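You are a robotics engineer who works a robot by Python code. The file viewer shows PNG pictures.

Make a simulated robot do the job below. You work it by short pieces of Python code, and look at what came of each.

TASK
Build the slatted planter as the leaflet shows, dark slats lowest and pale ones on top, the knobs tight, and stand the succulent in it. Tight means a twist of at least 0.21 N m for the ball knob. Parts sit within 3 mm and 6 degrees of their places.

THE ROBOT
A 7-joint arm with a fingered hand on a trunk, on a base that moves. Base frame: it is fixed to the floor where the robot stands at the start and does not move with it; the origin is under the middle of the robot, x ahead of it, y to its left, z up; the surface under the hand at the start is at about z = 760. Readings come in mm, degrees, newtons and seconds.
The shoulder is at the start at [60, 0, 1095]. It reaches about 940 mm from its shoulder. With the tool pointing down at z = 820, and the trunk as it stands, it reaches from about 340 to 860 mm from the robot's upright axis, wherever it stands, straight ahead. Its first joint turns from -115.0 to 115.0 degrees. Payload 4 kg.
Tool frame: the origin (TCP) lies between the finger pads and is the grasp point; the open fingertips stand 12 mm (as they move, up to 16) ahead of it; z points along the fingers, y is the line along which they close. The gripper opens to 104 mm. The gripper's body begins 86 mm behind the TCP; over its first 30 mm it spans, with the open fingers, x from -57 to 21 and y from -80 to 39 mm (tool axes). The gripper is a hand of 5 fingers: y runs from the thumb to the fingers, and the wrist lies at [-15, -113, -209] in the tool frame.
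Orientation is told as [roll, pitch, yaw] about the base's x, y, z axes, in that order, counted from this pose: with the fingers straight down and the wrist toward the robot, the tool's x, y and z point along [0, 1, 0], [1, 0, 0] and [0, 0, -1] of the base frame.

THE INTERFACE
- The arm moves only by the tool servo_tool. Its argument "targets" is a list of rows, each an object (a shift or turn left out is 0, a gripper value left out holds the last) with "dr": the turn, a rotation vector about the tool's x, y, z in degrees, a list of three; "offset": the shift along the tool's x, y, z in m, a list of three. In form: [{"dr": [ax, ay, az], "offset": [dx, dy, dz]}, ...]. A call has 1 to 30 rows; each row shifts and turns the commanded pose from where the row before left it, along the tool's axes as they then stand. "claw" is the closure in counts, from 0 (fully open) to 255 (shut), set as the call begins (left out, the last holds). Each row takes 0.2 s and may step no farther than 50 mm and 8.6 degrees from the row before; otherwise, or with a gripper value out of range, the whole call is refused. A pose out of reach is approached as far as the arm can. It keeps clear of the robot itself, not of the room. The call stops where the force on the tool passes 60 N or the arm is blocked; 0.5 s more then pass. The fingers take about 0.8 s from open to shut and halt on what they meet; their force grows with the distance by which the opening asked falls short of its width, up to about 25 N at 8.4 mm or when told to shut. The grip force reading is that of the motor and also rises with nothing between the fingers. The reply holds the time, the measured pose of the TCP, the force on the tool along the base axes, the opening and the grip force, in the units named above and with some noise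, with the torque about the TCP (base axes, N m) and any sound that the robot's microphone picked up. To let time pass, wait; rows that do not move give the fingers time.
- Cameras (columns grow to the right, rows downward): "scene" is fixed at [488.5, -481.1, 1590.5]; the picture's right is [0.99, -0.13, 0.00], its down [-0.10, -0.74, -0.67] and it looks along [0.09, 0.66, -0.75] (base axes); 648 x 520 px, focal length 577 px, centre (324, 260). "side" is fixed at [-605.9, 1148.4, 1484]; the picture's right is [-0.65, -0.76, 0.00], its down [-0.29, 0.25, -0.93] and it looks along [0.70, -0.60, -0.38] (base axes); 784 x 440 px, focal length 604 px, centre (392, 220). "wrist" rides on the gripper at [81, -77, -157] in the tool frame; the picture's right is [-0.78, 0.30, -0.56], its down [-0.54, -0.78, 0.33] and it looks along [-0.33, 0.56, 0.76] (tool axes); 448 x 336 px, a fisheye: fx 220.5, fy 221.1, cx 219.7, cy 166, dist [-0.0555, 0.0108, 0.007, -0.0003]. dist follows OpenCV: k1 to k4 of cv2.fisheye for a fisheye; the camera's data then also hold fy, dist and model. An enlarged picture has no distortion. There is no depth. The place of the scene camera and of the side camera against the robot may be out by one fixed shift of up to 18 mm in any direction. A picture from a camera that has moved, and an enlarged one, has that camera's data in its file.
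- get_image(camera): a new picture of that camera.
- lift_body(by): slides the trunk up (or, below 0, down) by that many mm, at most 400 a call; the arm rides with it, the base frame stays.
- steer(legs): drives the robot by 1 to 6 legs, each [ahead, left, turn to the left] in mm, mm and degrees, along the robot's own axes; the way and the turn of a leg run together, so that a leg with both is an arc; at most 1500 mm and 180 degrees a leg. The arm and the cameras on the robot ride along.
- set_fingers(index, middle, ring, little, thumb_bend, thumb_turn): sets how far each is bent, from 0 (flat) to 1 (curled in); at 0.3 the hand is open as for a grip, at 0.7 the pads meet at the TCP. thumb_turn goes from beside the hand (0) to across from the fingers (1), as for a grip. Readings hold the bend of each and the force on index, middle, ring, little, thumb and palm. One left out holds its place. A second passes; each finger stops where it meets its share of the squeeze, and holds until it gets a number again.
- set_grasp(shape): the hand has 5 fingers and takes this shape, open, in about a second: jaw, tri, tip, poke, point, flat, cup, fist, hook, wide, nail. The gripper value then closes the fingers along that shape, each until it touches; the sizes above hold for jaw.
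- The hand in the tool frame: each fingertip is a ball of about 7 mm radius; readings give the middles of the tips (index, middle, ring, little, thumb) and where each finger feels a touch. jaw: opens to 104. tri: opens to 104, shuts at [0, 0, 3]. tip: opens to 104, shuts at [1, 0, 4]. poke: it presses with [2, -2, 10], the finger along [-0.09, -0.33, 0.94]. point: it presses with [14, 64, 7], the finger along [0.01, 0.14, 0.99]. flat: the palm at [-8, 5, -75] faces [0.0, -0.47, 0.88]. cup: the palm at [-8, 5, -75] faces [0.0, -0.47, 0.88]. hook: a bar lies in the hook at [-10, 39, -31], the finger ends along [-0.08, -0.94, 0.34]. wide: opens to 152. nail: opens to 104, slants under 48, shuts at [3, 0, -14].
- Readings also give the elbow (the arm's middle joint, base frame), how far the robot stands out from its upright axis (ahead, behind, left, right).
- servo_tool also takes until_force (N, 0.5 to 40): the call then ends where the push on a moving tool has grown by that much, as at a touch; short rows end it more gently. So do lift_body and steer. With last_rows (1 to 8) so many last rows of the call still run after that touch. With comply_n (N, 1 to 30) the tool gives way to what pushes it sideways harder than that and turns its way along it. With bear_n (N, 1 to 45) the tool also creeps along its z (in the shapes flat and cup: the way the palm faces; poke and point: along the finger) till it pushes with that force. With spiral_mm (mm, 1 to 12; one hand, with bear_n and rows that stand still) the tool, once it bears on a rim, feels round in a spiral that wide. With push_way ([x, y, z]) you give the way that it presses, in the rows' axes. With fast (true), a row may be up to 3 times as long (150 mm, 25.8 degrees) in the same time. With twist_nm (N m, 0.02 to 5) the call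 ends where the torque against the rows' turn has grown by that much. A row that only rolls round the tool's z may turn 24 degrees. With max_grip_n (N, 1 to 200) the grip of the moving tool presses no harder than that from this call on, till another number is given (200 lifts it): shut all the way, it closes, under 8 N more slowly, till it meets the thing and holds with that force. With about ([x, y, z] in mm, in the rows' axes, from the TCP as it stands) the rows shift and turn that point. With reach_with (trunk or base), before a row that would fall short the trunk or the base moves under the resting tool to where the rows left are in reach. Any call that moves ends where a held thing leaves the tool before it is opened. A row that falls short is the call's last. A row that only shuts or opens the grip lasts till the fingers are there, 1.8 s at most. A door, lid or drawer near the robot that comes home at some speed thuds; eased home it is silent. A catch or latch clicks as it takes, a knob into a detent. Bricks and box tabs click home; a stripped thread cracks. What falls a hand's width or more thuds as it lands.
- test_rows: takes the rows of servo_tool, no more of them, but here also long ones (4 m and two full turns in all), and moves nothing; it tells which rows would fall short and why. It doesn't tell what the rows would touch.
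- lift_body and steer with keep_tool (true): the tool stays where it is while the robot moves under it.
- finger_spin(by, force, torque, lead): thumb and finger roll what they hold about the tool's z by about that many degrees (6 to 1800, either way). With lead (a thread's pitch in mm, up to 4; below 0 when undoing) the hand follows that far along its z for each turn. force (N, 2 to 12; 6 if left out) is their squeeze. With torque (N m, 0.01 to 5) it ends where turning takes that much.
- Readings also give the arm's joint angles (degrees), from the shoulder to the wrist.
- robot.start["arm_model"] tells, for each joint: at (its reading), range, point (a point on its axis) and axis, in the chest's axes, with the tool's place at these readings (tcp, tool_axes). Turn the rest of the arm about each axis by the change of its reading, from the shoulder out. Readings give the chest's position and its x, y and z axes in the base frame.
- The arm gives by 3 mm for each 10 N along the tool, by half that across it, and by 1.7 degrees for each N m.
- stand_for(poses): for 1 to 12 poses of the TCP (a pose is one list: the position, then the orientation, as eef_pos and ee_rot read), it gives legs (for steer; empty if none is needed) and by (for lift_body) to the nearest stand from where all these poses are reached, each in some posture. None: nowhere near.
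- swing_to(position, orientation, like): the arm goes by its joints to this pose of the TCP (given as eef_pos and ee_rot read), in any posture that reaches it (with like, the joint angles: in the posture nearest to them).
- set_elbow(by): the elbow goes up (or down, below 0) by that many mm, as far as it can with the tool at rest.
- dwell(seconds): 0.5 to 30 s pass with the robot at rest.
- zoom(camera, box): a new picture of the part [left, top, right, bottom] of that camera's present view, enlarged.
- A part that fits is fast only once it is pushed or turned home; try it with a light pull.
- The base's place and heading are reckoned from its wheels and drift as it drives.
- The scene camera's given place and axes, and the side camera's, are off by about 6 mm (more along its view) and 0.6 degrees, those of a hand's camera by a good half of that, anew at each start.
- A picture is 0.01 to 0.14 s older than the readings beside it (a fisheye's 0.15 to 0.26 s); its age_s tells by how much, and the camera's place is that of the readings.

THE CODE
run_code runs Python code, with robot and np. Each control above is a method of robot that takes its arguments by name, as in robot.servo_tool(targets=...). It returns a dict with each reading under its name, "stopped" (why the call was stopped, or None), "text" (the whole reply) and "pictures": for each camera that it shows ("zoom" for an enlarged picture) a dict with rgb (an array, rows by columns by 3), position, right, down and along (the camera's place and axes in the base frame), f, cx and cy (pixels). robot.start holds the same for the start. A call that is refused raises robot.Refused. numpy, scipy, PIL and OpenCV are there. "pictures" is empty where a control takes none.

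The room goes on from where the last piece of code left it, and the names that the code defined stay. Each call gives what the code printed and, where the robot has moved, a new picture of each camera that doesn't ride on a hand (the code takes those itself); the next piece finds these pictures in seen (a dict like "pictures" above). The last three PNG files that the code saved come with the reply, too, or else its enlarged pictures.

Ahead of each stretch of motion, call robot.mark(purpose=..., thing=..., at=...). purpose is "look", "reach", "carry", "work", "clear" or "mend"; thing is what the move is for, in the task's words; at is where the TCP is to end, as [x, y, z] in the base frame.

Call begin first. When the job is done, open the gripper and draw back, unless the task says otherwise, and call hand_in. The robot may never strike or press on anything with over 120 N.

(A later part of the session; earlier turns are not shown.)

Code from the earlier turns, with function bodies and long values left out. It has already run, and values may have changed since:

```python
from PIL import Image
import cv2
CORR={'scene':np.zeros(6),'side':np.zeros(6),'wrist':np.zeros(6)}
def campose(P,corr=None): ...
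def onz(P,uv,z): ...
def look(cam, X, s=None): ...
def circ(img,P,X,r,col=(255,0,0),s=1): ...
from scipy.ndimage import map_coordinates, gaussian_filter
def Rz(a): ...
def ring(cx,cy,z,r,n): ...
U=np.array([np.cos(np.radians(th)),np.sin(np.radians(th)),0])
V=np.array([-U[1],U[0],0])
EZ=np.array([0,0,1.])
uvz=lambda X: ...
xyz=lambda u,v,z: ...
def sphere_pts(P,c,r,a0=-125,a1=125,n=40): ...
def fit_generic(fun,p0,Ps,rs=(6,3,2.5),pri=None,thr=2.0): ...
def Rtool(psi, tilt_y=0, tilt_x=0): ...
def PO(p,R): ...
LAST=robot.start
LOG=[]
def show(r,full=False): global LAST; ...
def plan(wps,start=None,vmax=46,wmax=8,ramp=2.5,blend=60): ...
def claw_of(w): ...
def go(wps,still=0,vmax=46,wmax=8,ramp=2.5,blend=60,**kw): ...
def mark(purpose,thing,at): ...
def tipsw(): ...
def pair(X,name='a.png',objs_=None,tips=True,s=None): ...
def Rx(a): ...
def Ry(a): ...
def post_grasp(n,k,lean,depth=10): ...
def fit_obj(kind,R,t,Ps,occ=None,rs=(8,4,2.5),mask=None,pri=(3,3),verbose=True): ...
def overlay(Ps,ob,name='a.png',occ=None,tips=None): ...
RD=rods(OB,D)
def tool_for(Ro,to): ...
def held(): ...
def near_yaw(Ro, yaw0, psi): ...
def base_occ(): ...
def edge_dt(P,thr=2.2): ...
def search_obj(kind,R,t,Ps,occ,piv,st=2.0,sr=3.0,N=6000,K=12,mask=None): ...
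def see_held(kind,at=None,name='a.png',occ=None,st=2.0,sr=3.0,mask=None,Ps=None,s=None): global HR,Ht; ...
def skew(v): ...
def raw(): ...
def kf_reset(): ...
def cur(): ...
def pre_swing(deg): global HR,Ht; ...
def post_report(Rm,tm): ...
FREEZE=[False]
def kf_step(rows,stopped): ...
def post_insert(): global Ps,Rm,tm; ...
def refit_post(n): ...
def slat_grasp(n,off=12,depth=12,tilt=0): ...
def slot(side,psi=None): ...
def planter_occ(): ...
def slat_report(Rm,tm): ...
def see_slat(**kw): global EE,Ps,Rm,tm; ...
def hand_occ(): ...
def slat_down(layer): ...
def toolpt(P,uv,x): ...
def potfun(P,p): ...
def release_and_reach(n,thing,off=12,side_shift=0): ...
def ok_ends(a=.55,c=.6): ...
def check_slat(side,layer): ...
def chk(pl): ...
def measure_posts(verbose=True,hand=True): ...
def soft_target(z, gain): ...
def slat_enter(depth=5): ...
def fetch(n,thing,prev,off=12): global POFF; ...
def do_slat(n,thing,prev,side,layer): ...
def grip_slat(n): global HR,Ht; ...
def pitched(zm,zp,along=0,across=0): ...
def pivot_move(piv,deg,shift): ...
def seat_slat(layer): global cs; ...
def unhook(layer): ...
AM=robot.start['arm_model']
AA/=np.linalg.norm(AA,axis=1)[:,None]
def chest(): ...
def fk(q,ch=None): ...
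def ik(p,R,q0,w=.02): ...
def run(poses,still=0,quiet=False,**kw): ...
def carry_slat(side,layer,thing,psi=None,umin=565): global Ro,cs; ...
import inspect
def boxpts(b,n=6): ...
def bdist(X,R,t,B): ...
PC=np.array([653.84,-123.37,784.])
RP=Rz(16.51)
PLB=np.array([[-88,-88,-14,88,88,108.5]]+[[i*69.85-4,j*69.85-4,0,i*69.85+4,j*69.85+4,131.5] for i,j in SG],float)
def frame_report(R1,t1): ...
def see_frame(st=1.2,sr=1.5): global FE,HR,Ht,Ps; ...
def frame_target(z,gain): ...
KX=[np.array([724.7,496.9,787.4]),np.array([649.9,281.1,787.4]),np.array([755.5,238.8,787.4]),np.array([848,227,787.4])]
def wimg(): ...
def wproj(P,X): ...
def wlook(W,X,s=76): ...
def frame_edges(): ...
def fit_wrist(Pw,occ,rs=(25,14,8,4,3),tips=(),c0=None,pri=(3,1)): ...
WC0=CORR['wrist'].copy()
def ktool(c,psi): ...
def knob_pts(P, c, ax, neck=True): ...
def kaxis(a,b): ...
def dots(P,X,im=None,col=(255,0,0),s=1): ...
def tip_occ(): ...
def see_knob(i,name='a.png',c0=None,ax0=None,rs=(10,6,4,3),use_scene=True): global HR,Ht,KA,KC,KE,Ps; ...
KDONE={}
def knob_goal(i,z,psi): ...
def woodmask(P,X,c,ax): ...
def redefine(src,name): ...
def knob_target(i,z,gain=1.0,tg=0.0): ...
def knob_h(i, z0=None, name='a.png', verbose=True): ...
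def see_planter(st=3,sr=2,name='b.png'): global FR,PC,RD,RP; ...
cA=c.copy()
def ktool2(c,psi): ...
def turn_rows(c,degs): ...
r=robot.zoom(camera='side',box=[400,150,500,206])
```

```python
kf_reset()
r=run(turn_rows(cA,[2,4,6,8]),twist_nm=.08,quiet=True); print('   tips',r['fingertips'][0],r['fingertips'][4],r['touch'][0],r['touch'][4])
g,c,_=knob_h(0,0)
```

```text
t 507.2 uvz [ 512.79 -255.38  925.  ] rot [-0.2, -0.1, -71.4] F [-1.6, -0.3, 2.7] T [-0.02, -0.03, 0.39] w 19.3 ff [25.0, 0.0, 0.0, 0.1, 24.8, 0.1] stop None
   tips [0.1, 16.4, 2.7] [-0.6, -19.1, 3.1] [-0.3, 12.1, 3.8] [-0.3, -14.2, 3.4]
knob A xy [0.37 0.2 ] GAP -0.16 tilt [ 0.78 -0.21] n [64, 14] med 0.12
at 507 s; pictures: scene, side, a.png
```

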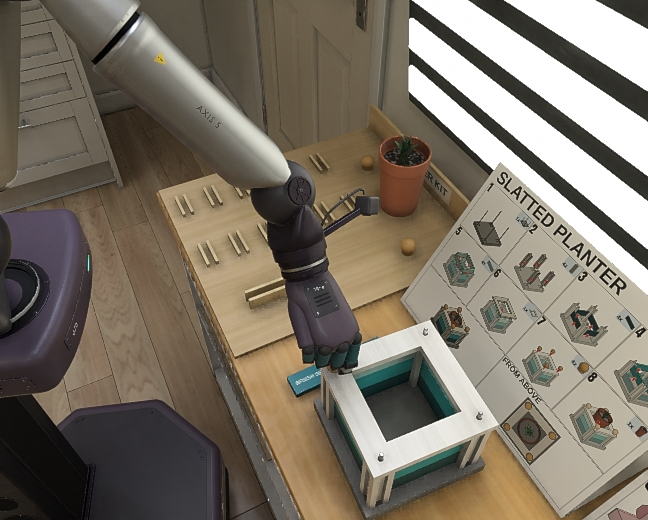

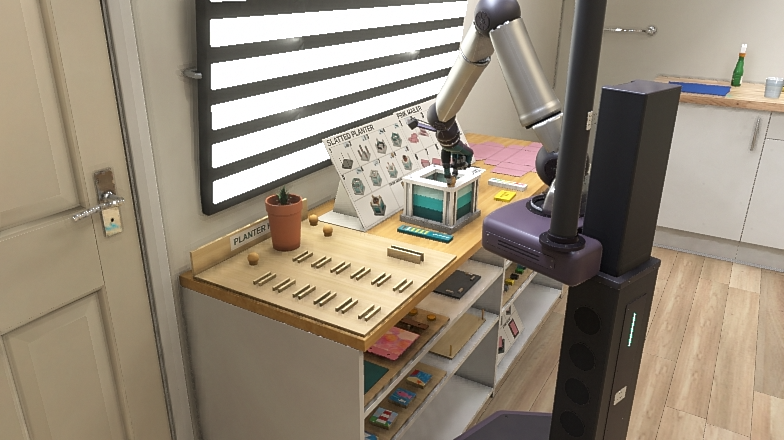

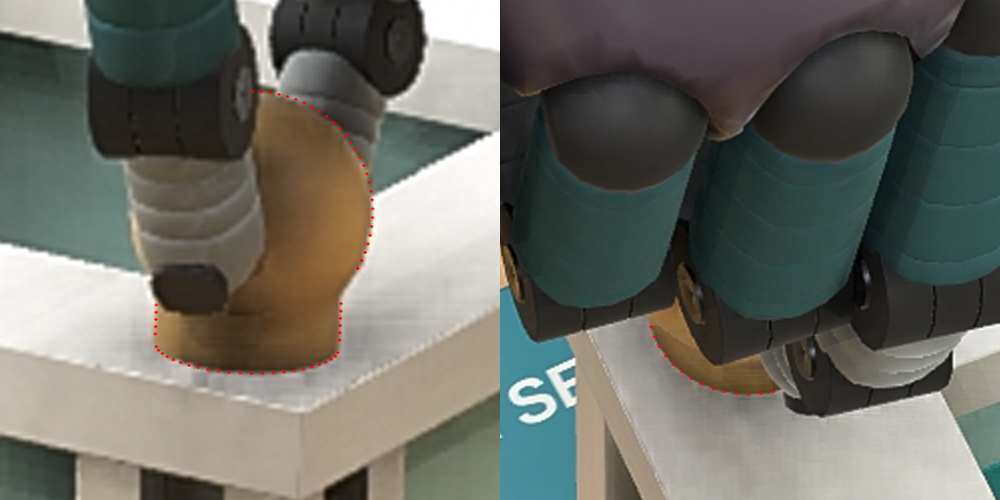

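```python
KDONE[0]=c.copy()
def ball_by_wrist(X):
    W=wimg(); CORR['wrist']=WC0.copy(); P=wlook(W,X,90)
    q,n,e=fit_generic(lambda P,q:sphere_pts(P,np.r_[q[:2],787.55],14.7,-110,110),X[:2],[P],rs=(16,10,5,3)); p,R=raw()
    print('ball by wrist - by fixed cams',q-X[:2],n,round(e,2),'raw-kf',p-cur()[0],'ball in tool',R.T@(np.r_[q,787.55]-p))
    im=dots(P,sphere_pts(P,np.r_[q,787.55],14.7,-110,110)[0]); circ(im,P,tipsw()[[0,4]],7,col=(255,255,0),s=1)
    Image.fromarray(np.hstack([im,cv2.resize(W['rgb'],(597,448))])).save('b.png'); return np.r_[q,787.55],e
for X in KX: X[2]=787.55
mark('clear','ball knob',cur()[0]); run([],still=1,claw=claw_of(48))
FREEZE[0]=False; kf_reset()
pk,Rk=ktool2(KX[2],-35); mark('reach','ball knob',pk)
p,R=cur(); pl=plan([(p+[0,0,42],R,25),(xyz(735,-35,900),Rtool(-40),80),(pk+[0,0,26],Rk)])
q=np.array(LAST['joint angles'])
for a,b in pl: q,e=ik(a,b,q); print(uvz(a).round(0),q.round(0))
if chk(pl):
    run(pl); kw_,e=ball_by_wrist(KX[2]); see_planter(1.5,1,'a.png')
```

```text
t 509.4 uvz [ 512.47 -256.32  924.3 ] rot [0.0, 0.0, -72.1] F [0.9, -0.1, 0.2] T [-0.02, -0.03, 0.01] w 48.6 ff [0.0, 0.0, 0.1, 0.0, 0.0, 0.1] stop None
[ 512. -256.  933.] [-19.  29. -24. 112. -43.  36. 105.]
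[ 515. -254.  957.] [-19.  26. -23. 111. -41.  40. 102.]
[ 540. -229.  958.] [-21.  26. -22. 110. -42.  39. 101.]
[ 570. -199.  949.] [-24.  28. -19. 108. -44.  37. 100.]
[ 601. -169.  940.] [-25.  31. -17. 106. -45.  35.  99.]
[ 631. -138.  931.] [-27.  34. -15. 103. -46.  34.  97.]
[ 662. -108.  922.] [-28.  37. -13.  99. -47.  32.  94.]
[692. -78. 912.] [-28.  40. -10.  95. -47.  30.  90.]
[721. -52. 898.] [-27.  44.  -8.  90. -49.  28.  86.]
[750. -33. 875.] [-27.  49.  -6.  84. -49.  27.  84.]
[774. -24. 844.] [-27.  56.  -6.  78. -49.  26.  84.]
[789. -20. 823.] [-27.  59.  -5.  74. -49.  26.  83.]
[793. -19. 817.] [-27.  61.  -5.  73. -49.  26.  83.]
t 512.4 uvz [794.53 -19.45 815.3 ] rot [-0.4, 0.0, -16.2] F [-0.1, 0.6, 0.1] T [0.03, -0.03, -0.03] w 48.6 ff [0.0, 0.0, 0.1, 0.0, 0.0, 0.0] stop None
   n 13 err [ 0.82 -0.24 -1.19] [-0.21  0.06 -0.05] raw [ 1.26 -0.08 -1.25] J [-27.1, 60.7, -5.9, 73.0, -48.3, 25.3, 82.1] chest z 1094.8
ball by wrist - by fixed cams [0.75 0.64] 40 0.38 raw-kf [ 0.43  0.16 -0.06] ball in tool [ 0.74 -2.19 27.75]
fit frame n [91, 113, 109, 114, 317, 317] inl 1028 med 0.26 dt [ 0.02 -0.02  0.05] dR [-0.04 -0.02  0.  ] sd [0.02 0.02 0.02 0.02 0.02 0.01]
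frame moved [-0.05 -0.06 -0.03] [-0.02 -0.04 -0.03] cost 0.16712907366406354
at 512 s; pictures: scene, side, b.png, a.png
```

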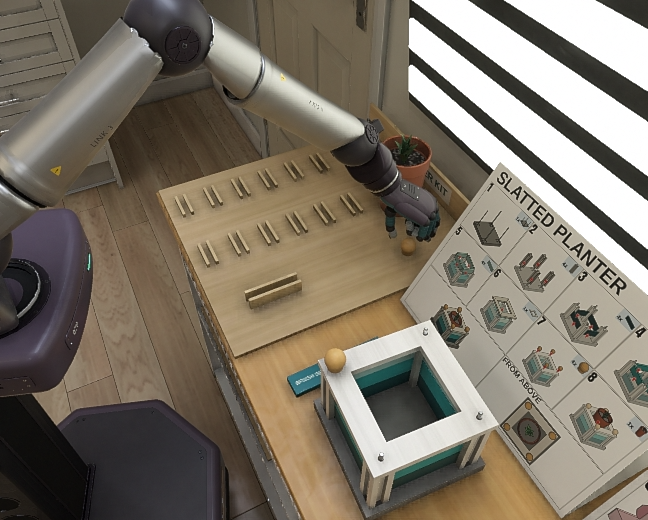

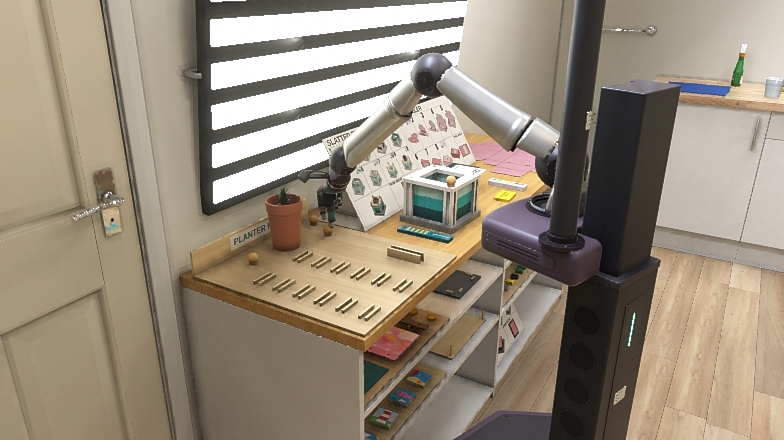

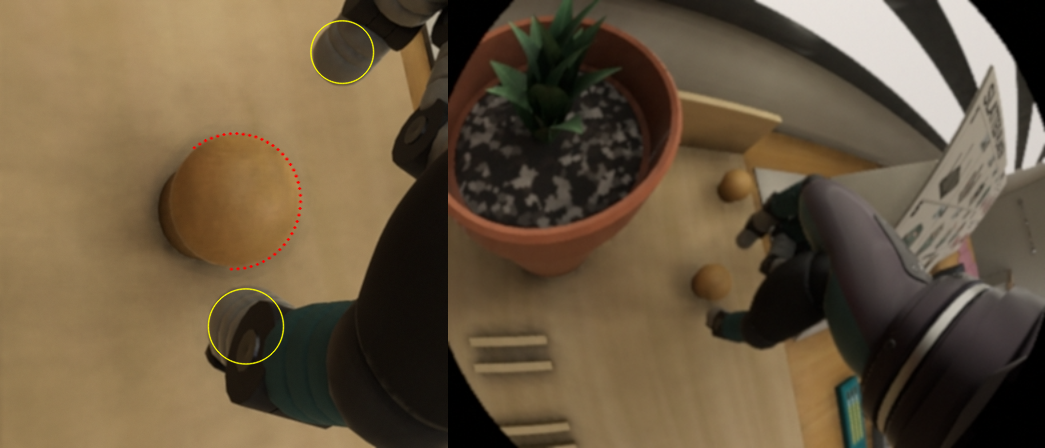

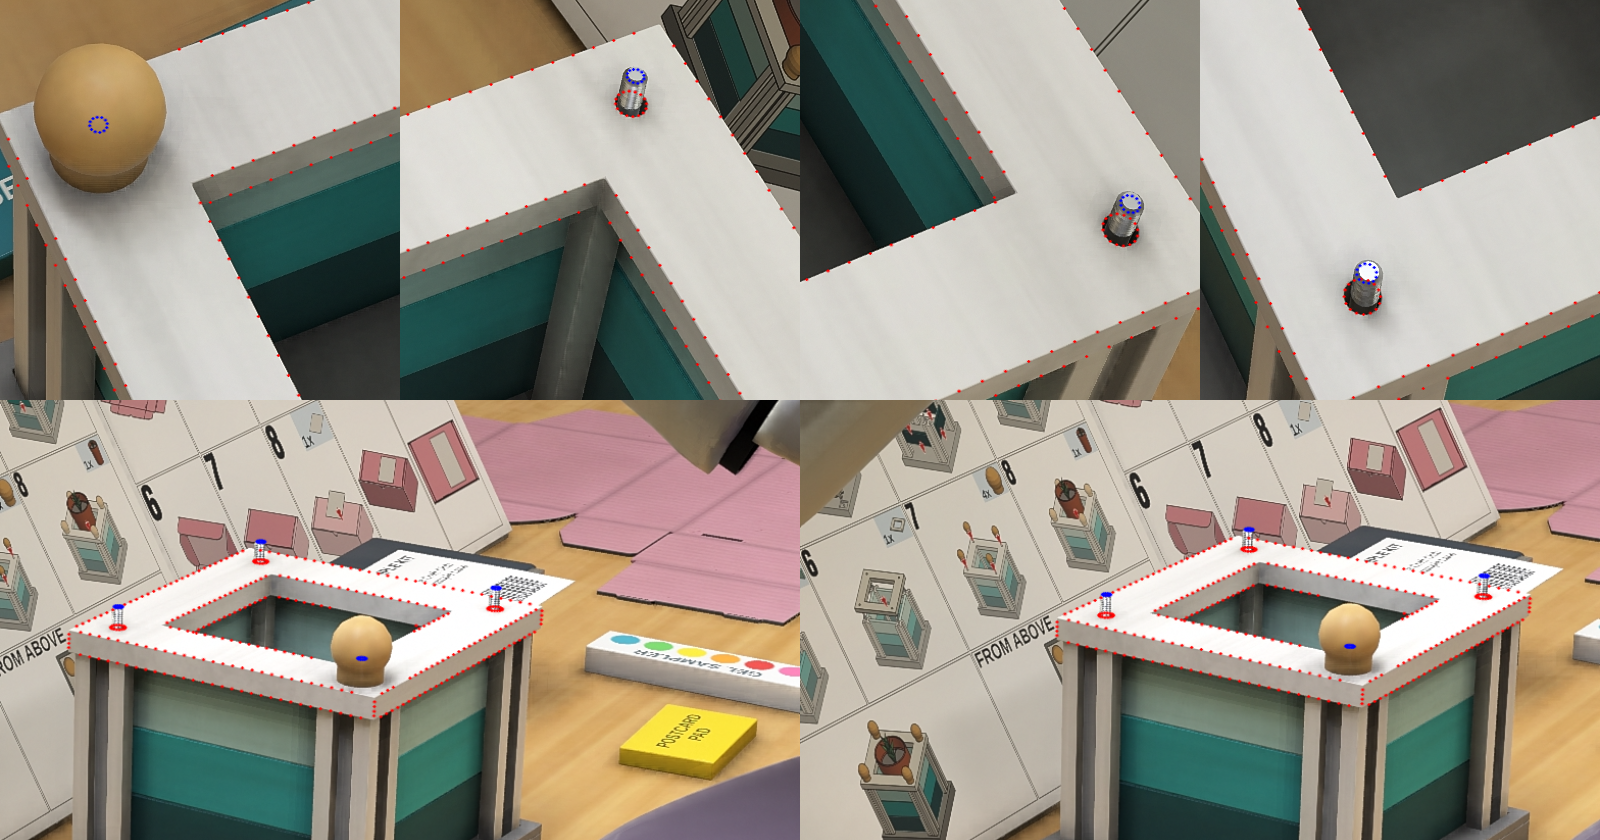

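```python
def refine_rods(ids):
    for i in ids:
        Ps=[look('scene',RD[i]),look('side',RD[i])]
        def fun(P,q):
            o=campose(P)[0]; c=np.r_[q[:2],RD[i][2]]; e=np.cross(c-o,EZ); e/=np.linalg.norm(e)
            X=[c+s*3.0*e-np.linspace(2,7,6)[:,None]*EZ for s in(-1,1)]; T=[np.tile(EZ,(12,1))]
            if P['cam']=='scene': E=ring(*c,2.0,24); X.append(E[:,:3]); T.append(E[:,3:])
            return np.vstack(X),np.vstack(T)
        q,n,e=fit_generic(fun,RD[i][:2],Ps,rs=(3,2.5)); print('rod','ABCD'[i],q-RD[i][:2],n,round(e,2))
        if e<.6 and np.abs(q-RD[i][:2]).max()<1.2: RD[i][:2]=q
refine_rods([1,2,3])
W=wimg(); CORR['wrist']=WC0.copy()
Pa=wlook(W,KX[3],130); Pb=wlook(W,xyz(860,-110,900),170); Pc=look('side',xyz(860,-100,840),190)
print(fit_generic(lambda P,q:sphere_pts(P,np.r_[q[:2],787.55],14.7,-110,110),KX[3][:2],[wlook(W,KX[3],70)],rs=(16,10,5,3)),KX[3])
K4VIEW=(Pa,Pb,Pc)
Image.fromarray(np.hstack([cv2.resize(Pa['rgb'],(660,660)),cv2.resize(Pb['rgb'],(660,660)),cv2.resize(Pc['rgb'][:,172:612],(660,660))])).save('a.png')
kf_reset(); pk,Rk=ktool2((kw_+KX[2])/2,-35)
go([(pk,Rk)],vmax=12); kw_,e=ball_by_wrist(KX[2])
```

```text
rod B [0.29 0.71] 48 0.23
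rod C [0.53 0.69] 48 0.4
rod D [0.55 0.42] 48 0.16
(array([849.2 , 226.08]), 39, np.float64(0.47411432506756507)) [849.12 225.8  787.55]
t 513.8 uvz [794.13 -18.15 791.2 ] rot [0.1, 0.1, -16.2] F [-0.4, -0.2, 0.1] T [0.0, 0.01, -0.02] w 48.6 ff [0.0, 0.1, 0.0, 0.0, 0.1, 0.1] stop None
   n 5 err [0.04 0.36 0.33] [ 0.06  0.03 -0.03] raw [0.09 0.7  0.65] J [-27.5, 63.8, -6.6, 72.1, -50.3, 23.4, 85.4] chest z 1095.0
ball by wrist - by fixed cams [0.05 0.91] 40 0.54 raw-kf [0.05 0.33 0.32] ball in tool [-0.22 -1.86  3.65]
at 514 s; pictures: scene, side, a.png, b.png
```

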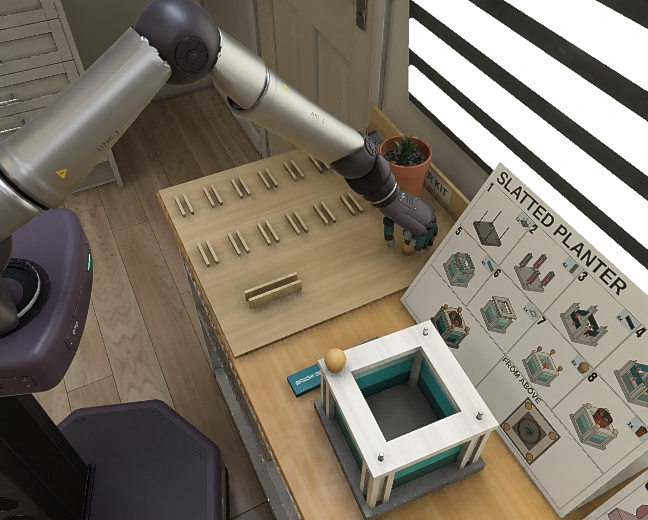

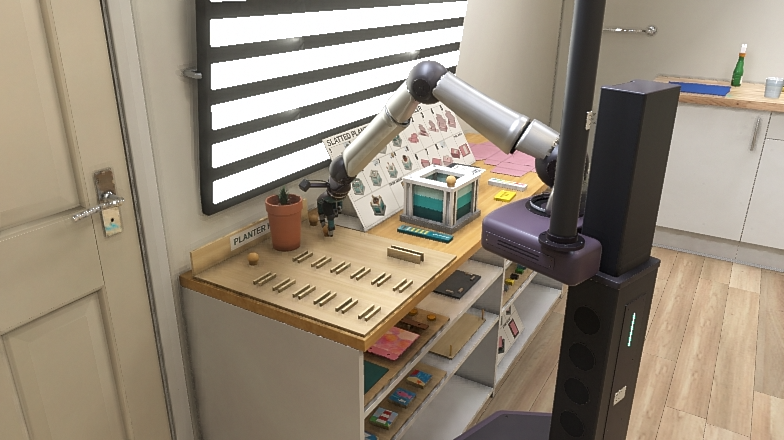

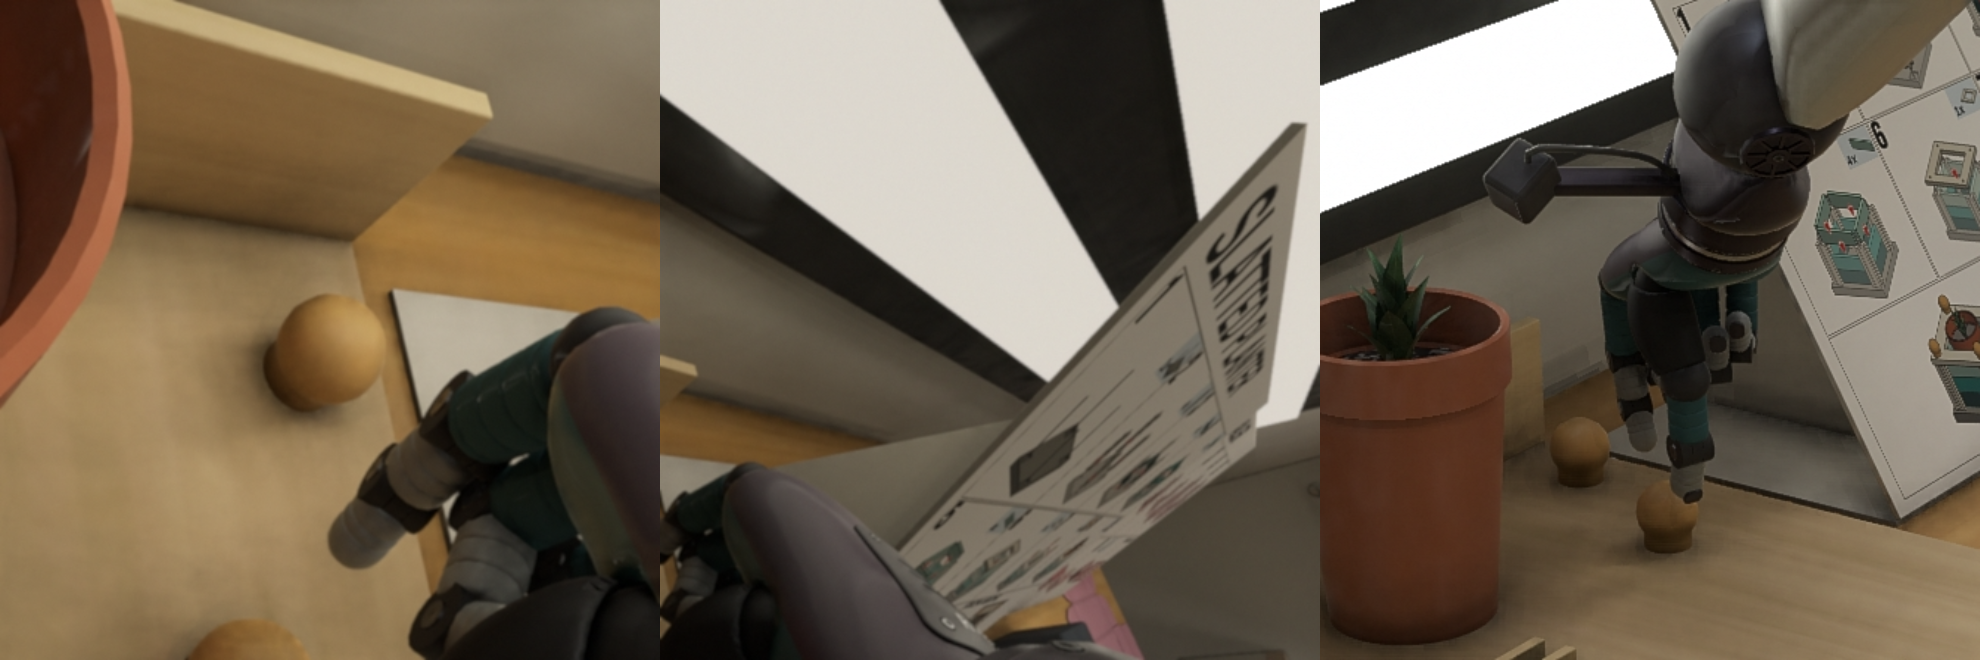

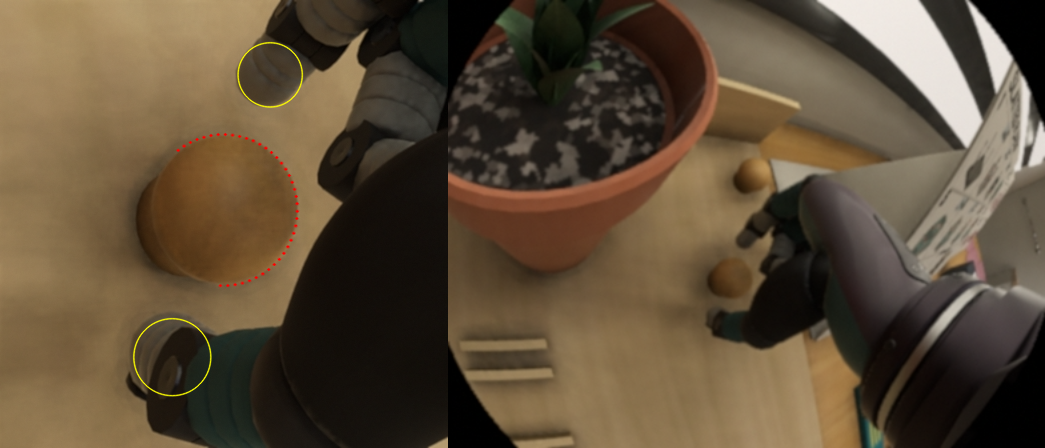

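```python
r=run([],still=3,claw=255,max_grip_n=8); print(r['fingertips'],r['touch'])
p,R=cur(); HR=R.T@np.eye(3); Ht=np.array([0,-1.8,3.3])
ax7=np.array(AM['tool_axes'])@AA[6]; print('J7 axis in tool',ax7)
wr=np.array([-15,-113,-209.]); a7=ax7*np.sign(ax7[2])
HS=np.array([[0,29,4,8],[2,35,-12,9],[5,40,-35,10],[8,35,-57,10],[11,30,-78,11],[0,-29,3,8],[0,-35,-15,11],[0,-37,-48,12],[2,-36,-70,16],[2,-35,-90,17],
 [-10,33,-80,11],[-29,28,-76,11],[-47,22,-72,11],[-10,32,-35,10],[-28,28,-35,10],[-43,22,-40,10],[-9,5,-28,9],[-25,0,-36,9],[-37,-2,-44,9],
 [-44,0,-86,14],[-40,-25,-104,17],[5,5,-95,16],[2,-25,-112,18],[-18,-5,-98,22],[-18,-35,-118,26],
 [*(wr+a7*95),33],[*(wr+a7*70),36],[*(wr+a7*40),36],[*wr,42],[90,-92,-178,24],[45,-92,-180,10]],float)
ims=[]
for P in(look('scene',p+R@[0,-40,-90],170),look('side',p+R@[0,-40,-90],230)):
    im=cv2.resize(P['rgb'],None,fx=2,fy=2,interpolation=cv2.INTER_CUBIC)
    for s in HS: circ(im,P,[p+R@s[:3]],s[3],col=(255,255,0),s=2)
    h,w=im.shape[:2]; ims.append(im[(h-880)//2:(h+880)//2,(w-950)//2:(w+950)//2])
Image.fromarray(np.hstack(ims)).save('a.png')
```

```text
t 515.8 uvz [794.13 -18.15 791.1 ] rot [0.1, 0.1, -16.2] F [-0.4, 0.4, -0.3] T [0.03, 0.01, 0.01] w 24.5 ff [7.1, 0.0, 0.1, 0.0, 7.0, 0.0] stop None
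[[1.4, 18.1, 4.3], [-8.3, -3.2, -54.0], [-25.1, -7.6, -62.0], [-36.3, -8.5, -67.1], [0.2, -20.2, 2.8]] [[1.4, 12.8, 4.2], None, None, None, [-0.9, -15.6, 4.1]]
J7 axis in tool [0.  0.6 0.8]
at 516 s; pictures: scene, side, a.png
```

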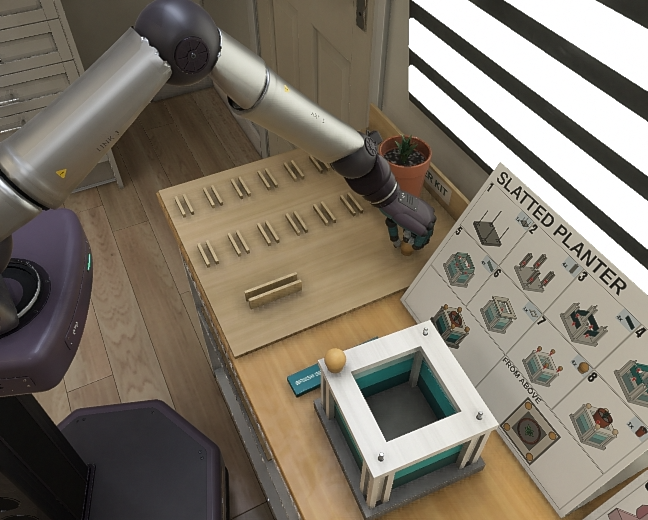

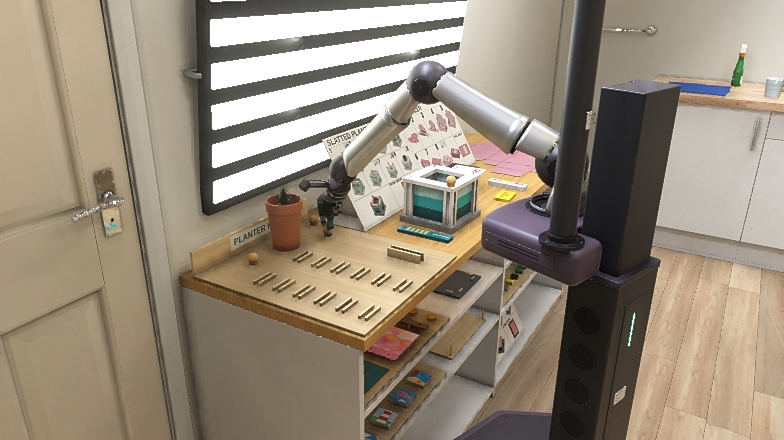

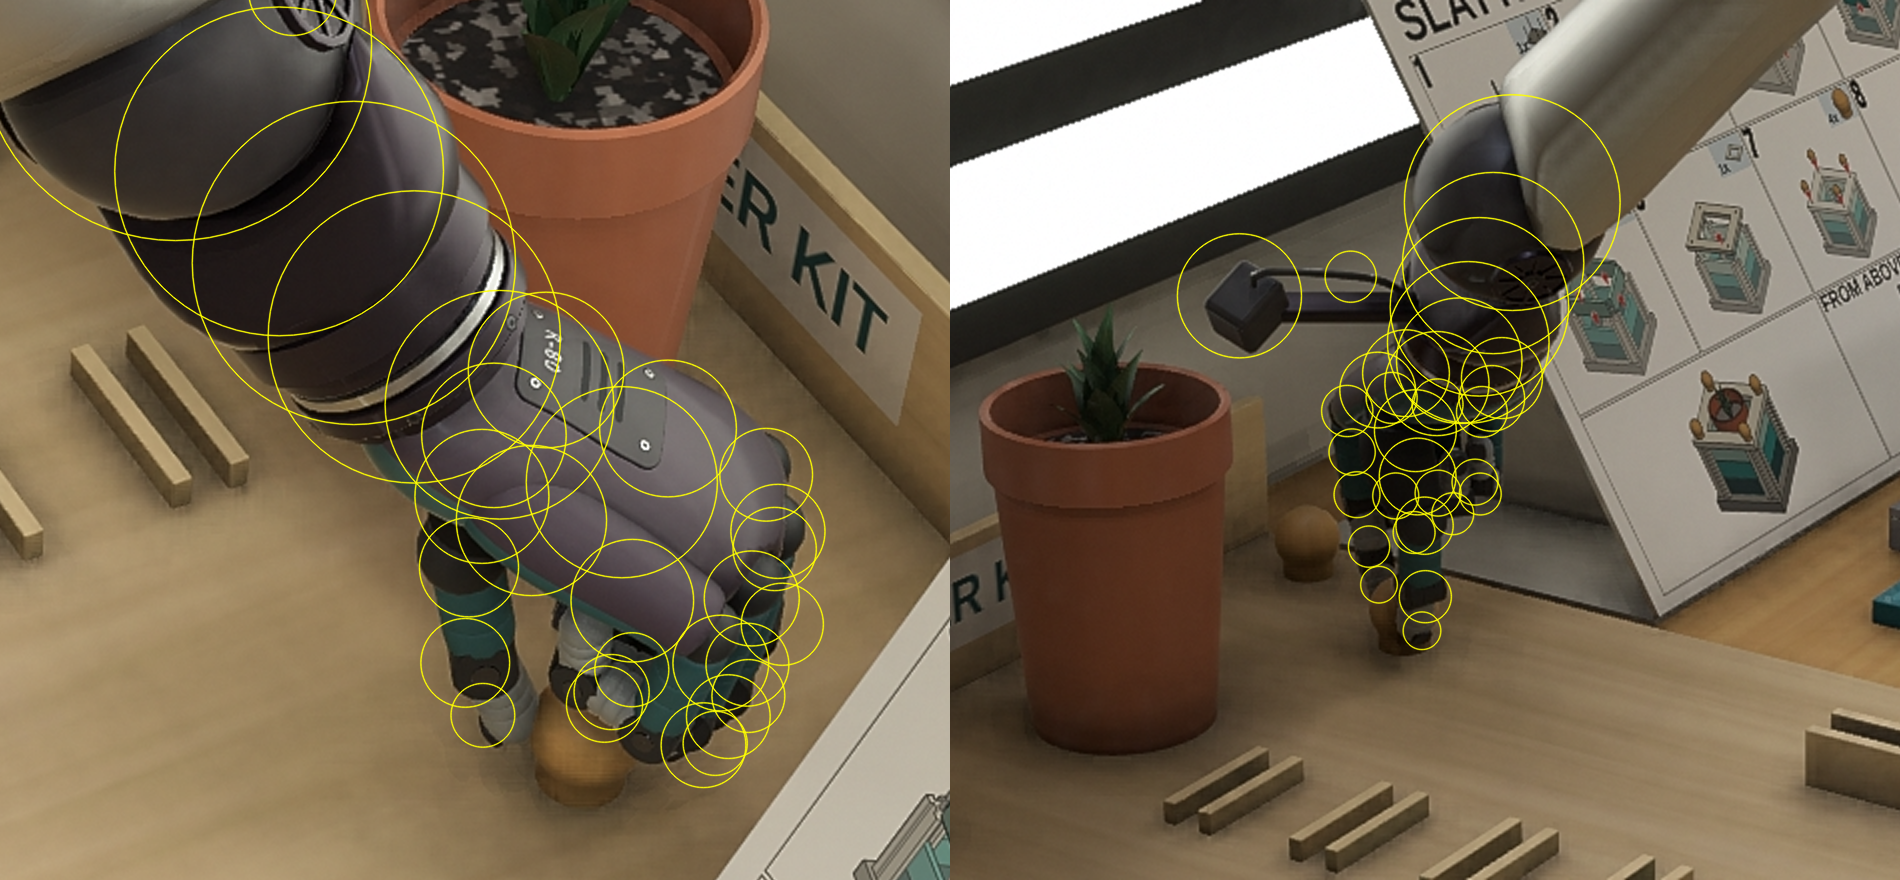

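```python
HS[-2]=[88,-88,-173,21]; HS[-1]=[45,-86,-168,11]
Pc=K4VIEW[2]; print([uvz(onz(Pc,uv,763.)) for uv in((425,269),(532,293),(172+290*2/3,455*2/3),(172+578*2/3,518*2/3))])
Pa=K4VIEW[0]
RT=np.array([U,V,EZ]).T
sl_=np.array([154,0,256.]); Ls=np.linalg.norm(sl_); sl_/=Ls; RL=RT@np.array([sl_,[0,1,0],np.cross(sl_,[0,1,0])]).T
POTC=np.array([766.96,371.0])
def clear(pl,extra=np.zeros((0,4)),pot=True,show_=True):
    S=np.vstack([HS,extra]); out={}
    def bd(X,R,t,B): Y=(X-t)@R; d=np.maximum(np.maximum(B[None,:,:3]-Y[:,None],Y[:,None]-B[None,:,3:]),0); return np.linalg.norm(d,axis=2).min(1)
    for k,(a,b) in enumerate(pl):
        X=a+S[:,:3]@b.T; r=S[:,3]; W_=X@RT
        d={'leaflet':bd(X,RL,xyz(722,-107.5,766),np.array([[-5,-800,-7,Ls+3,0,2.]])),'gusset':bd(X,RT,np.zeros(3),np.array([[800,-530,760,905,-165,900.]])),
           'board':bd(X,RT,np.zeros(3),np.array([[923.8,-95,760,935,400,835.]])),'panel':(949-0.128*(np.maximum(W_[:,2],905)-925)-W_[:,0])+np.maximum(0,895-W_[:,2]),
           'planter':bd(X,RP,PC,PLB+[0,0,0,0,0,0]) if False else bd(X,RP,PC,np.array([[-88,-88,-14,88,88,120.5]]))}
        for i in range(4): d['rod'+'ABCD'[i]]=np.linalg.norm(X-(RD[i]+[0,0,6]),axis=1)-14.7 if i in KDONE else np.linalg.norm(X-(RD[i]-[0,0,3]),axis=1)-3
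        if pot:
            h=np.linalg.norm(X[:,:2]-POTC,axis=1); d['pot']=np.hypot(np.maximum(h-50,0),np.maximum(X[:,2]-908.5,0)); d['plant']=np.hypot(np.maximum(h-np.interp(X[:,2],[925,950],[25,12]),0),np.maximum(X[:,2]-950,0))
        for n,v in d.items():
            v=v-r; j=v.argmin()
            if n not in out or v[j]<out[n][0]: out[n]=(round(float(v[j]),1),k,int(j))
    if show_: print({n:v for n,v in out.items() if v[0]<45})
    return out
KS=np.array([[0,-1.8,8,17.]])
def jpath(pl):
    q=np.array(LAST['joint angles']); Q_=[]
    for a,b in pl: q,e=ik(a,b,q); Q_.append(q)
    Q_=np.array(Q_); print('J min',Q_.min(0).round(0),'max',Q_.max(0).round(0),'max step',np.abs(np.diff(Q_,axis=0)).max().round(1))
pg,Rg=knob_goal(2,7,-75); mark('carry','ball knob',knob_goal(2,-7,-75)[0])
pl=plan([(p+[0,0,70]-U*12,R,45),(xyz(690,-110,950),Rtool(-50),90),(pg+[0,0,30]+V*45,Rg,40),(pg,Rg)])
o=clear(pl,KS); jpath(pl)
if o['leaflet'][0]>15 and chk(pl):
    r=run(pl); print(r['fingertips'][0],r['fingertips'][4],r['touch']); FREEZE[0]=True; see_knob(2,rs=(16,10,6,4,3))
```

```text
[array([ 898.8 , -190.07,  763.  ]), array([ 799.16, -192.28,  763.  ]), array([ 895.05, -107.9 ,  763.  ]), array([ 726.51, -116.56,  763.  ])]
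{'leaflet': (26.8, 0, 12), 'planter': (13.5, 13, 31), 'rodB': (28.0, 8, 31), 'rodC': (2.5, 13, 31)}
J min [-27.  35.  -9.  73. -50.  24.  69.] max [  7.  63.  -4.  94. -34.  37.  85.] max step 6.2
t 519.5 uvz [ 643.11 -404.79  941.1 ] rot [0.5, 0.0, -56.3] F [0.3, 0.9, 0.5] T [-0.01, 0.02, 0.0] w 25.0 ff [7.0, 0.1, 0.0, 0.1, 6.8, 0.0] stop None
   n 14 err [-0.62 -1.69 -1.4 ] [ 0.13 -0.17 -0.06] raw [-0.65 -3.06 -1.9 ] J [7.3, 45.7, -9.1, 77.3, -33.7, 33.8, 68.8] chest z 1094.7
[0.5, 18.2, 3.6] [0.1, -20.4, 2.1] [[1.0, 14.8, 4.3], None, None, None, [-1.7, -14.9, 4.6]]
wrist fit [ 3.3  -5.28 -8.69  0.3  -0.22 -0.12] n [480] med 0.4 sd [0.41 0.57 0.45 0.14 0.12 0.06]
wrist fit [ 2.88 -5.06 -9.38  0.29 -0.07 -0.05] n [465, 68] med 0.37 sd [0.28 0.55 0.32 0.13 0.09 0.05]
knob n [60, 68] med 0.27 sd [0.05 0.11 0.12 0.34 0.47] | in tool [-1.24 -1.87  2.59] | MOUTH-ROD [-1.64 -2.19  6.31] TILT [-0.14 -0.43]
at 520 s; pictures: scene, side, a.png
```

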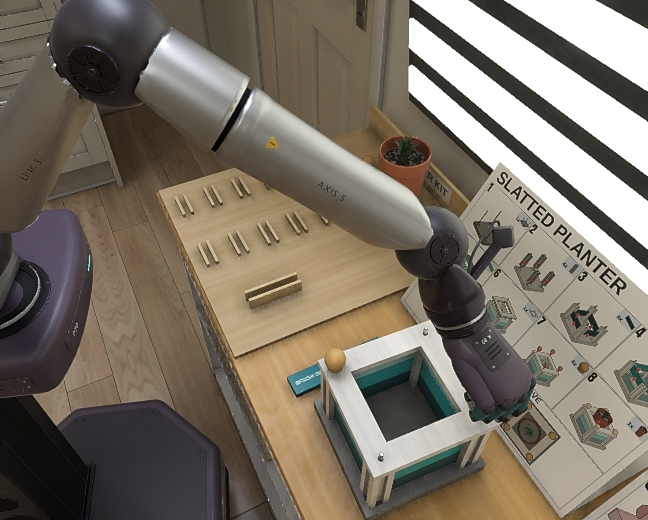

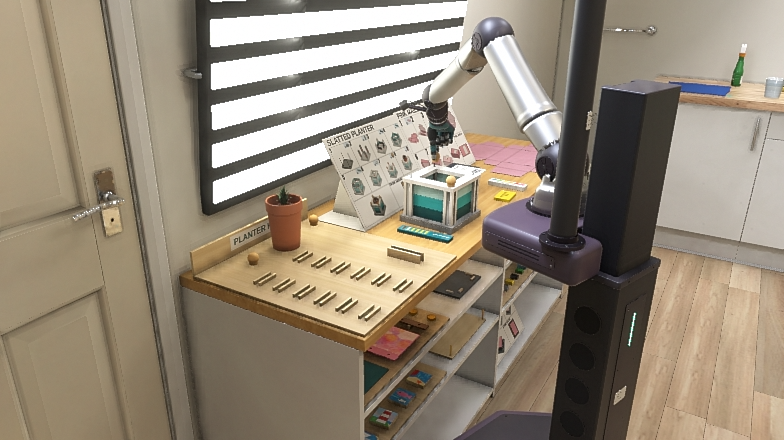

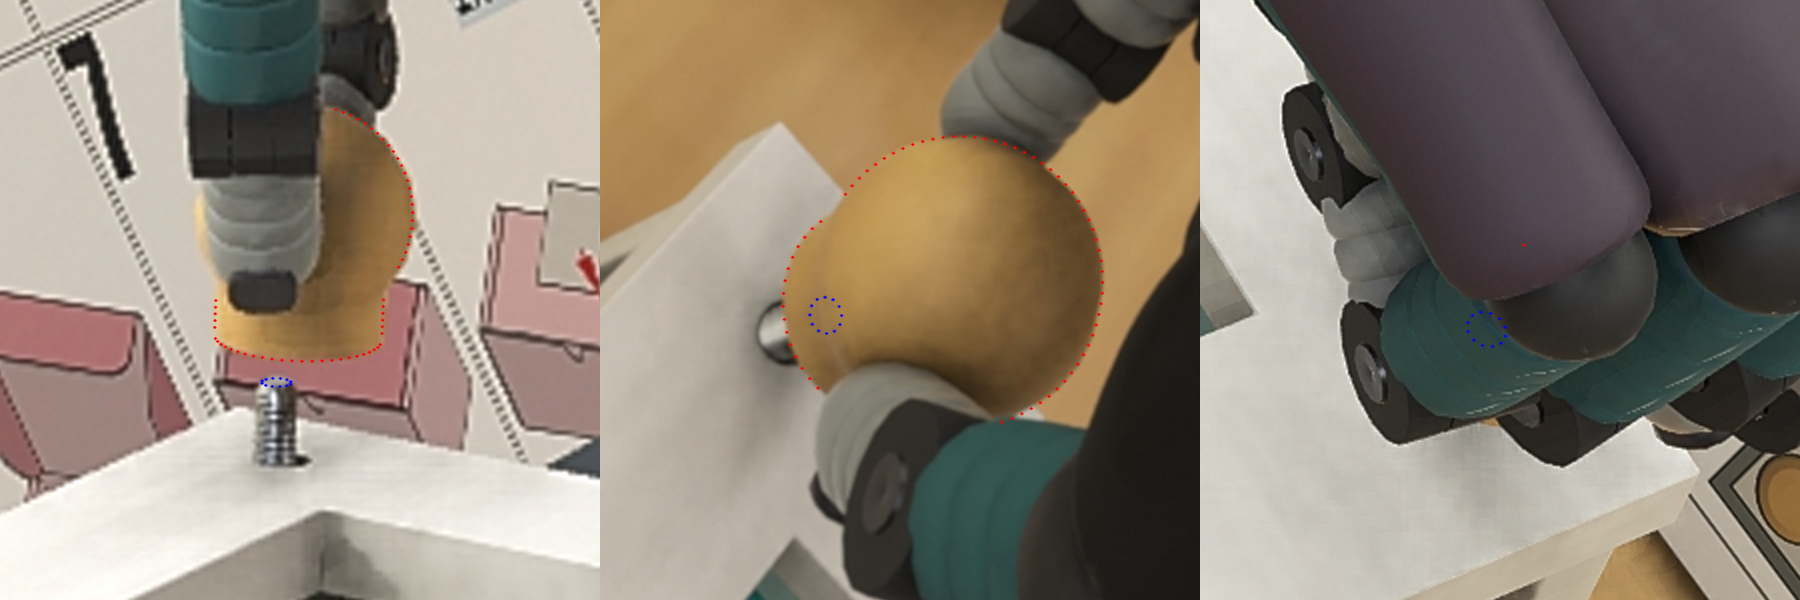

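```python
def align_knob(i):
    go([knob_target(i,2.0,.62,.5)],vmax=3.5,wmax=1,quiet=True); see_knob(i,rs=(10,5,3,3))
    for k in range(2):
        if np.linalg.norm(KE[:2])<.95: break
        go([knob_target(i,max(1.2,min(KE[2],1.6)),.75,0)],vmax=2.5,wmax=1,quiet=True); see_knob(i,rs=(8,4,3,3))
align_knob(2)
```

```text
t 520.5 uvz [ 643.87 -403.47  937.8 ] rot [0.4, 0.0, -56.3] F [0.1, -0.1, -0.1] T [0.03, 0.0, -0.02] w 25.0 ff [6.8, 0.0, 0.0, 0.0, 6.8, 0.1] stop None
wrist fit [  4.    -5.77 -10.53   0.15  -0.35  -0.21] n [449] med 0.39 sd [0.44 0.56 0.47 0.14 0.13 0.06]
wrist fit [  3.49  -5.55 -11.12   0.15  -0.19  -0.14] n [433, 63] med 0.33 sd [0.29 0.54 0.33 0.13 0.09 0.04]
knob n [59, 69] med 0.49 sd [0.05 0.14 0.16 0.37 0.53] | in tool [-2.14 -2.32  2.68] | MOUTH-ROD [-1.45 -0.89  1.91] TILT [-0.63 -0.42]
t 521.3 uvz [ 645.66 -401.65  937.5 ] rot [0.5, 0.0, -56.3] F [-0.3, 0.8, -0.1] T [0.0, -0.01, 0.02] w 25.0 ff [6.9, 0.1, 0.0, 0.0, 6.8, 0.1] stop None
wrist fit [  4.91  -4.81 -10.14   0.41  -0.33  -0.14] n [471] med 0.42 sd [0.43 0.53 0.5  0.13 0.13 0.06]
wrist fit [  4.66  -5.17 -10.55   0.27  -0.25  -0.08] n [431, 63] med 0.35 sd [0.31 0.57 0.35 0.14 0.1  0.05]
knob n [60, 69] med 0.32 sd [0.05 0.11 0.13 0.35 0.47] | in tool [-1.13 -3.55  2.59] | MOUTH-ROD [-0.3   1.33  1.68] TILT [-0.34 -0.31]
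t 522.1 uvz [ 645.19 -401.17  936.5 ] rot [0.5, 0.0, -56.3] F [-0.8, 0.4, 0.1] T [0.02, 0.0, -0.01] w 25.0 ff [6.9, 0.0, 0.0, 0.0, 6.9, 0.0] stop None
wrist fit [ 6.62 -5.   -9.52  0.18 -0.28 -0.15] n [463] med 0.37 sd [0.4  0.55 0.46 0.14 0.12 0.06]
wrist fit [ 6.2  -4.9  -9.94  0.16 -0.16 -0.1 ] n [440, 62] med 0.34 sd [0.29 0.54 0.34 0.13 0.09 0.04]
knob n [58, 69] med 0.51 sd [0.05 0.15 0.19 0.39 0.55] | in tool [-1.46 -3.88  4.39] | MOUTH-ROD [-0.48  0.91 -0.19] TILT [-0.47 -1.94]
at 522 s; pictures: scene, side, a.png
```

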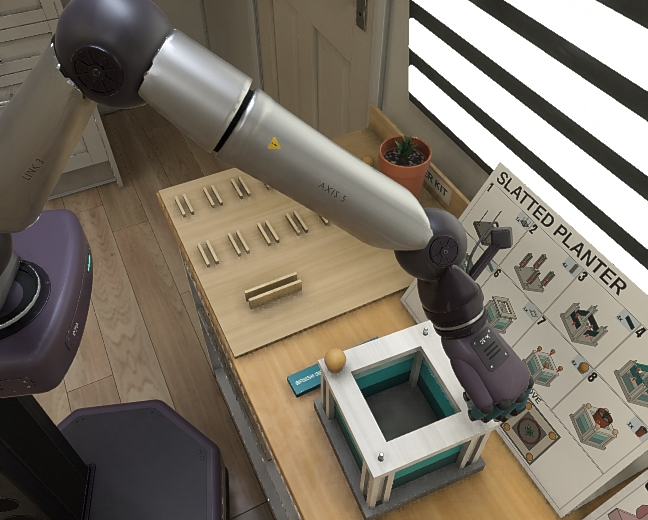

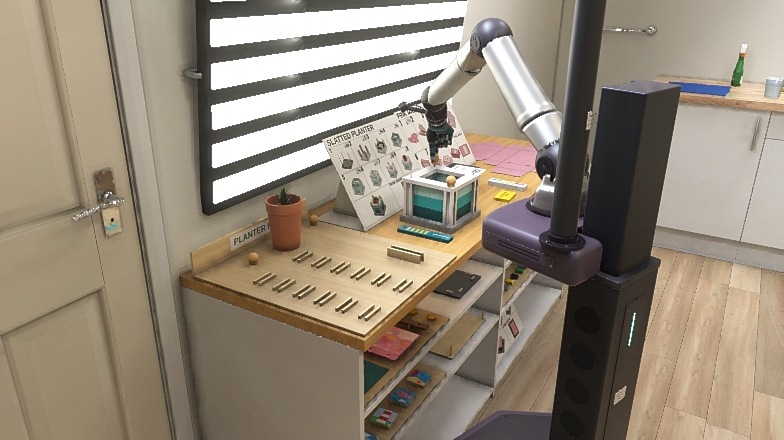

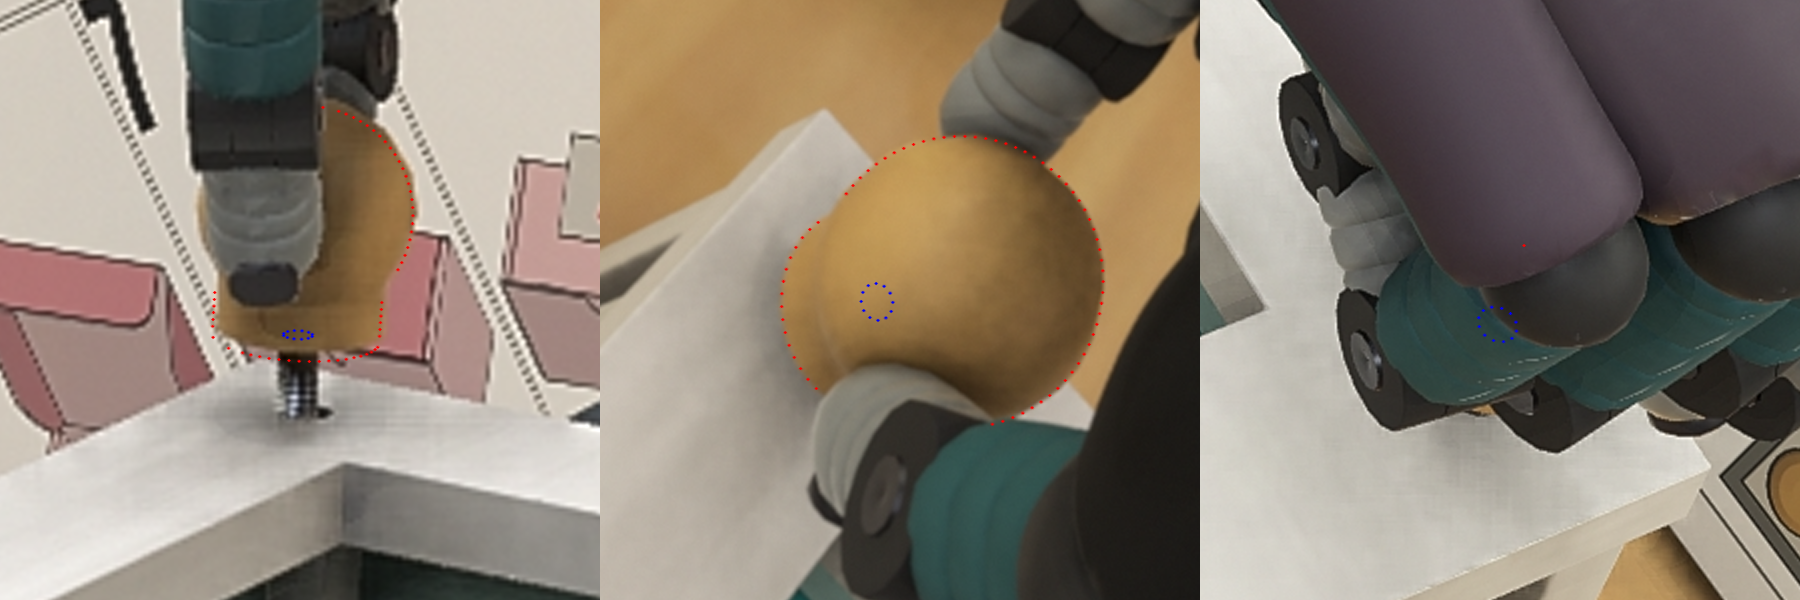

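```python
def chroma(P):
    a=P['rgb'].astype(np.float32); g=np.clip((a[...,1]-a[...,2])/(a.sum(2)+30),0.02,0.13)*900; g=gaussian_filter(g,.8); P['g']=[g,g,g]; return P
src=inspect.getsource(see_knob).replace("Ps=[look('side',c-[0,0,8]),Pk]","Ps=[chroma(look('side',c-[0,0,8])),Pk]"); redefine(src,'see_knob')
see_knob(2,rs=(10,6,4,3,3))
```

```text
wrist fit [ 6.54 -5.04 -9.62  0.16 -0.25 -0.15] n [465] med 0.39 sd [0.41 0.55 0.46 0.14 0.12 0.06]
wrist fit [ 6.26 -4.91 -9.95  0.16 -0.16 -0.11] n [440, 66] med 0.35 sd [0.3  0.54 0.35 0.13 0.09 0.05]
knob n [59, 70] med 0.59 sd [0.05 0.2  0.24 0.4  0.57] | in tool [-1.18 -4.14  3.76] | MOUTH-ROD [-0.43  1.2   0.44] TILT [-0.37 -1.64]
at 522 s; pictures: a.png
```

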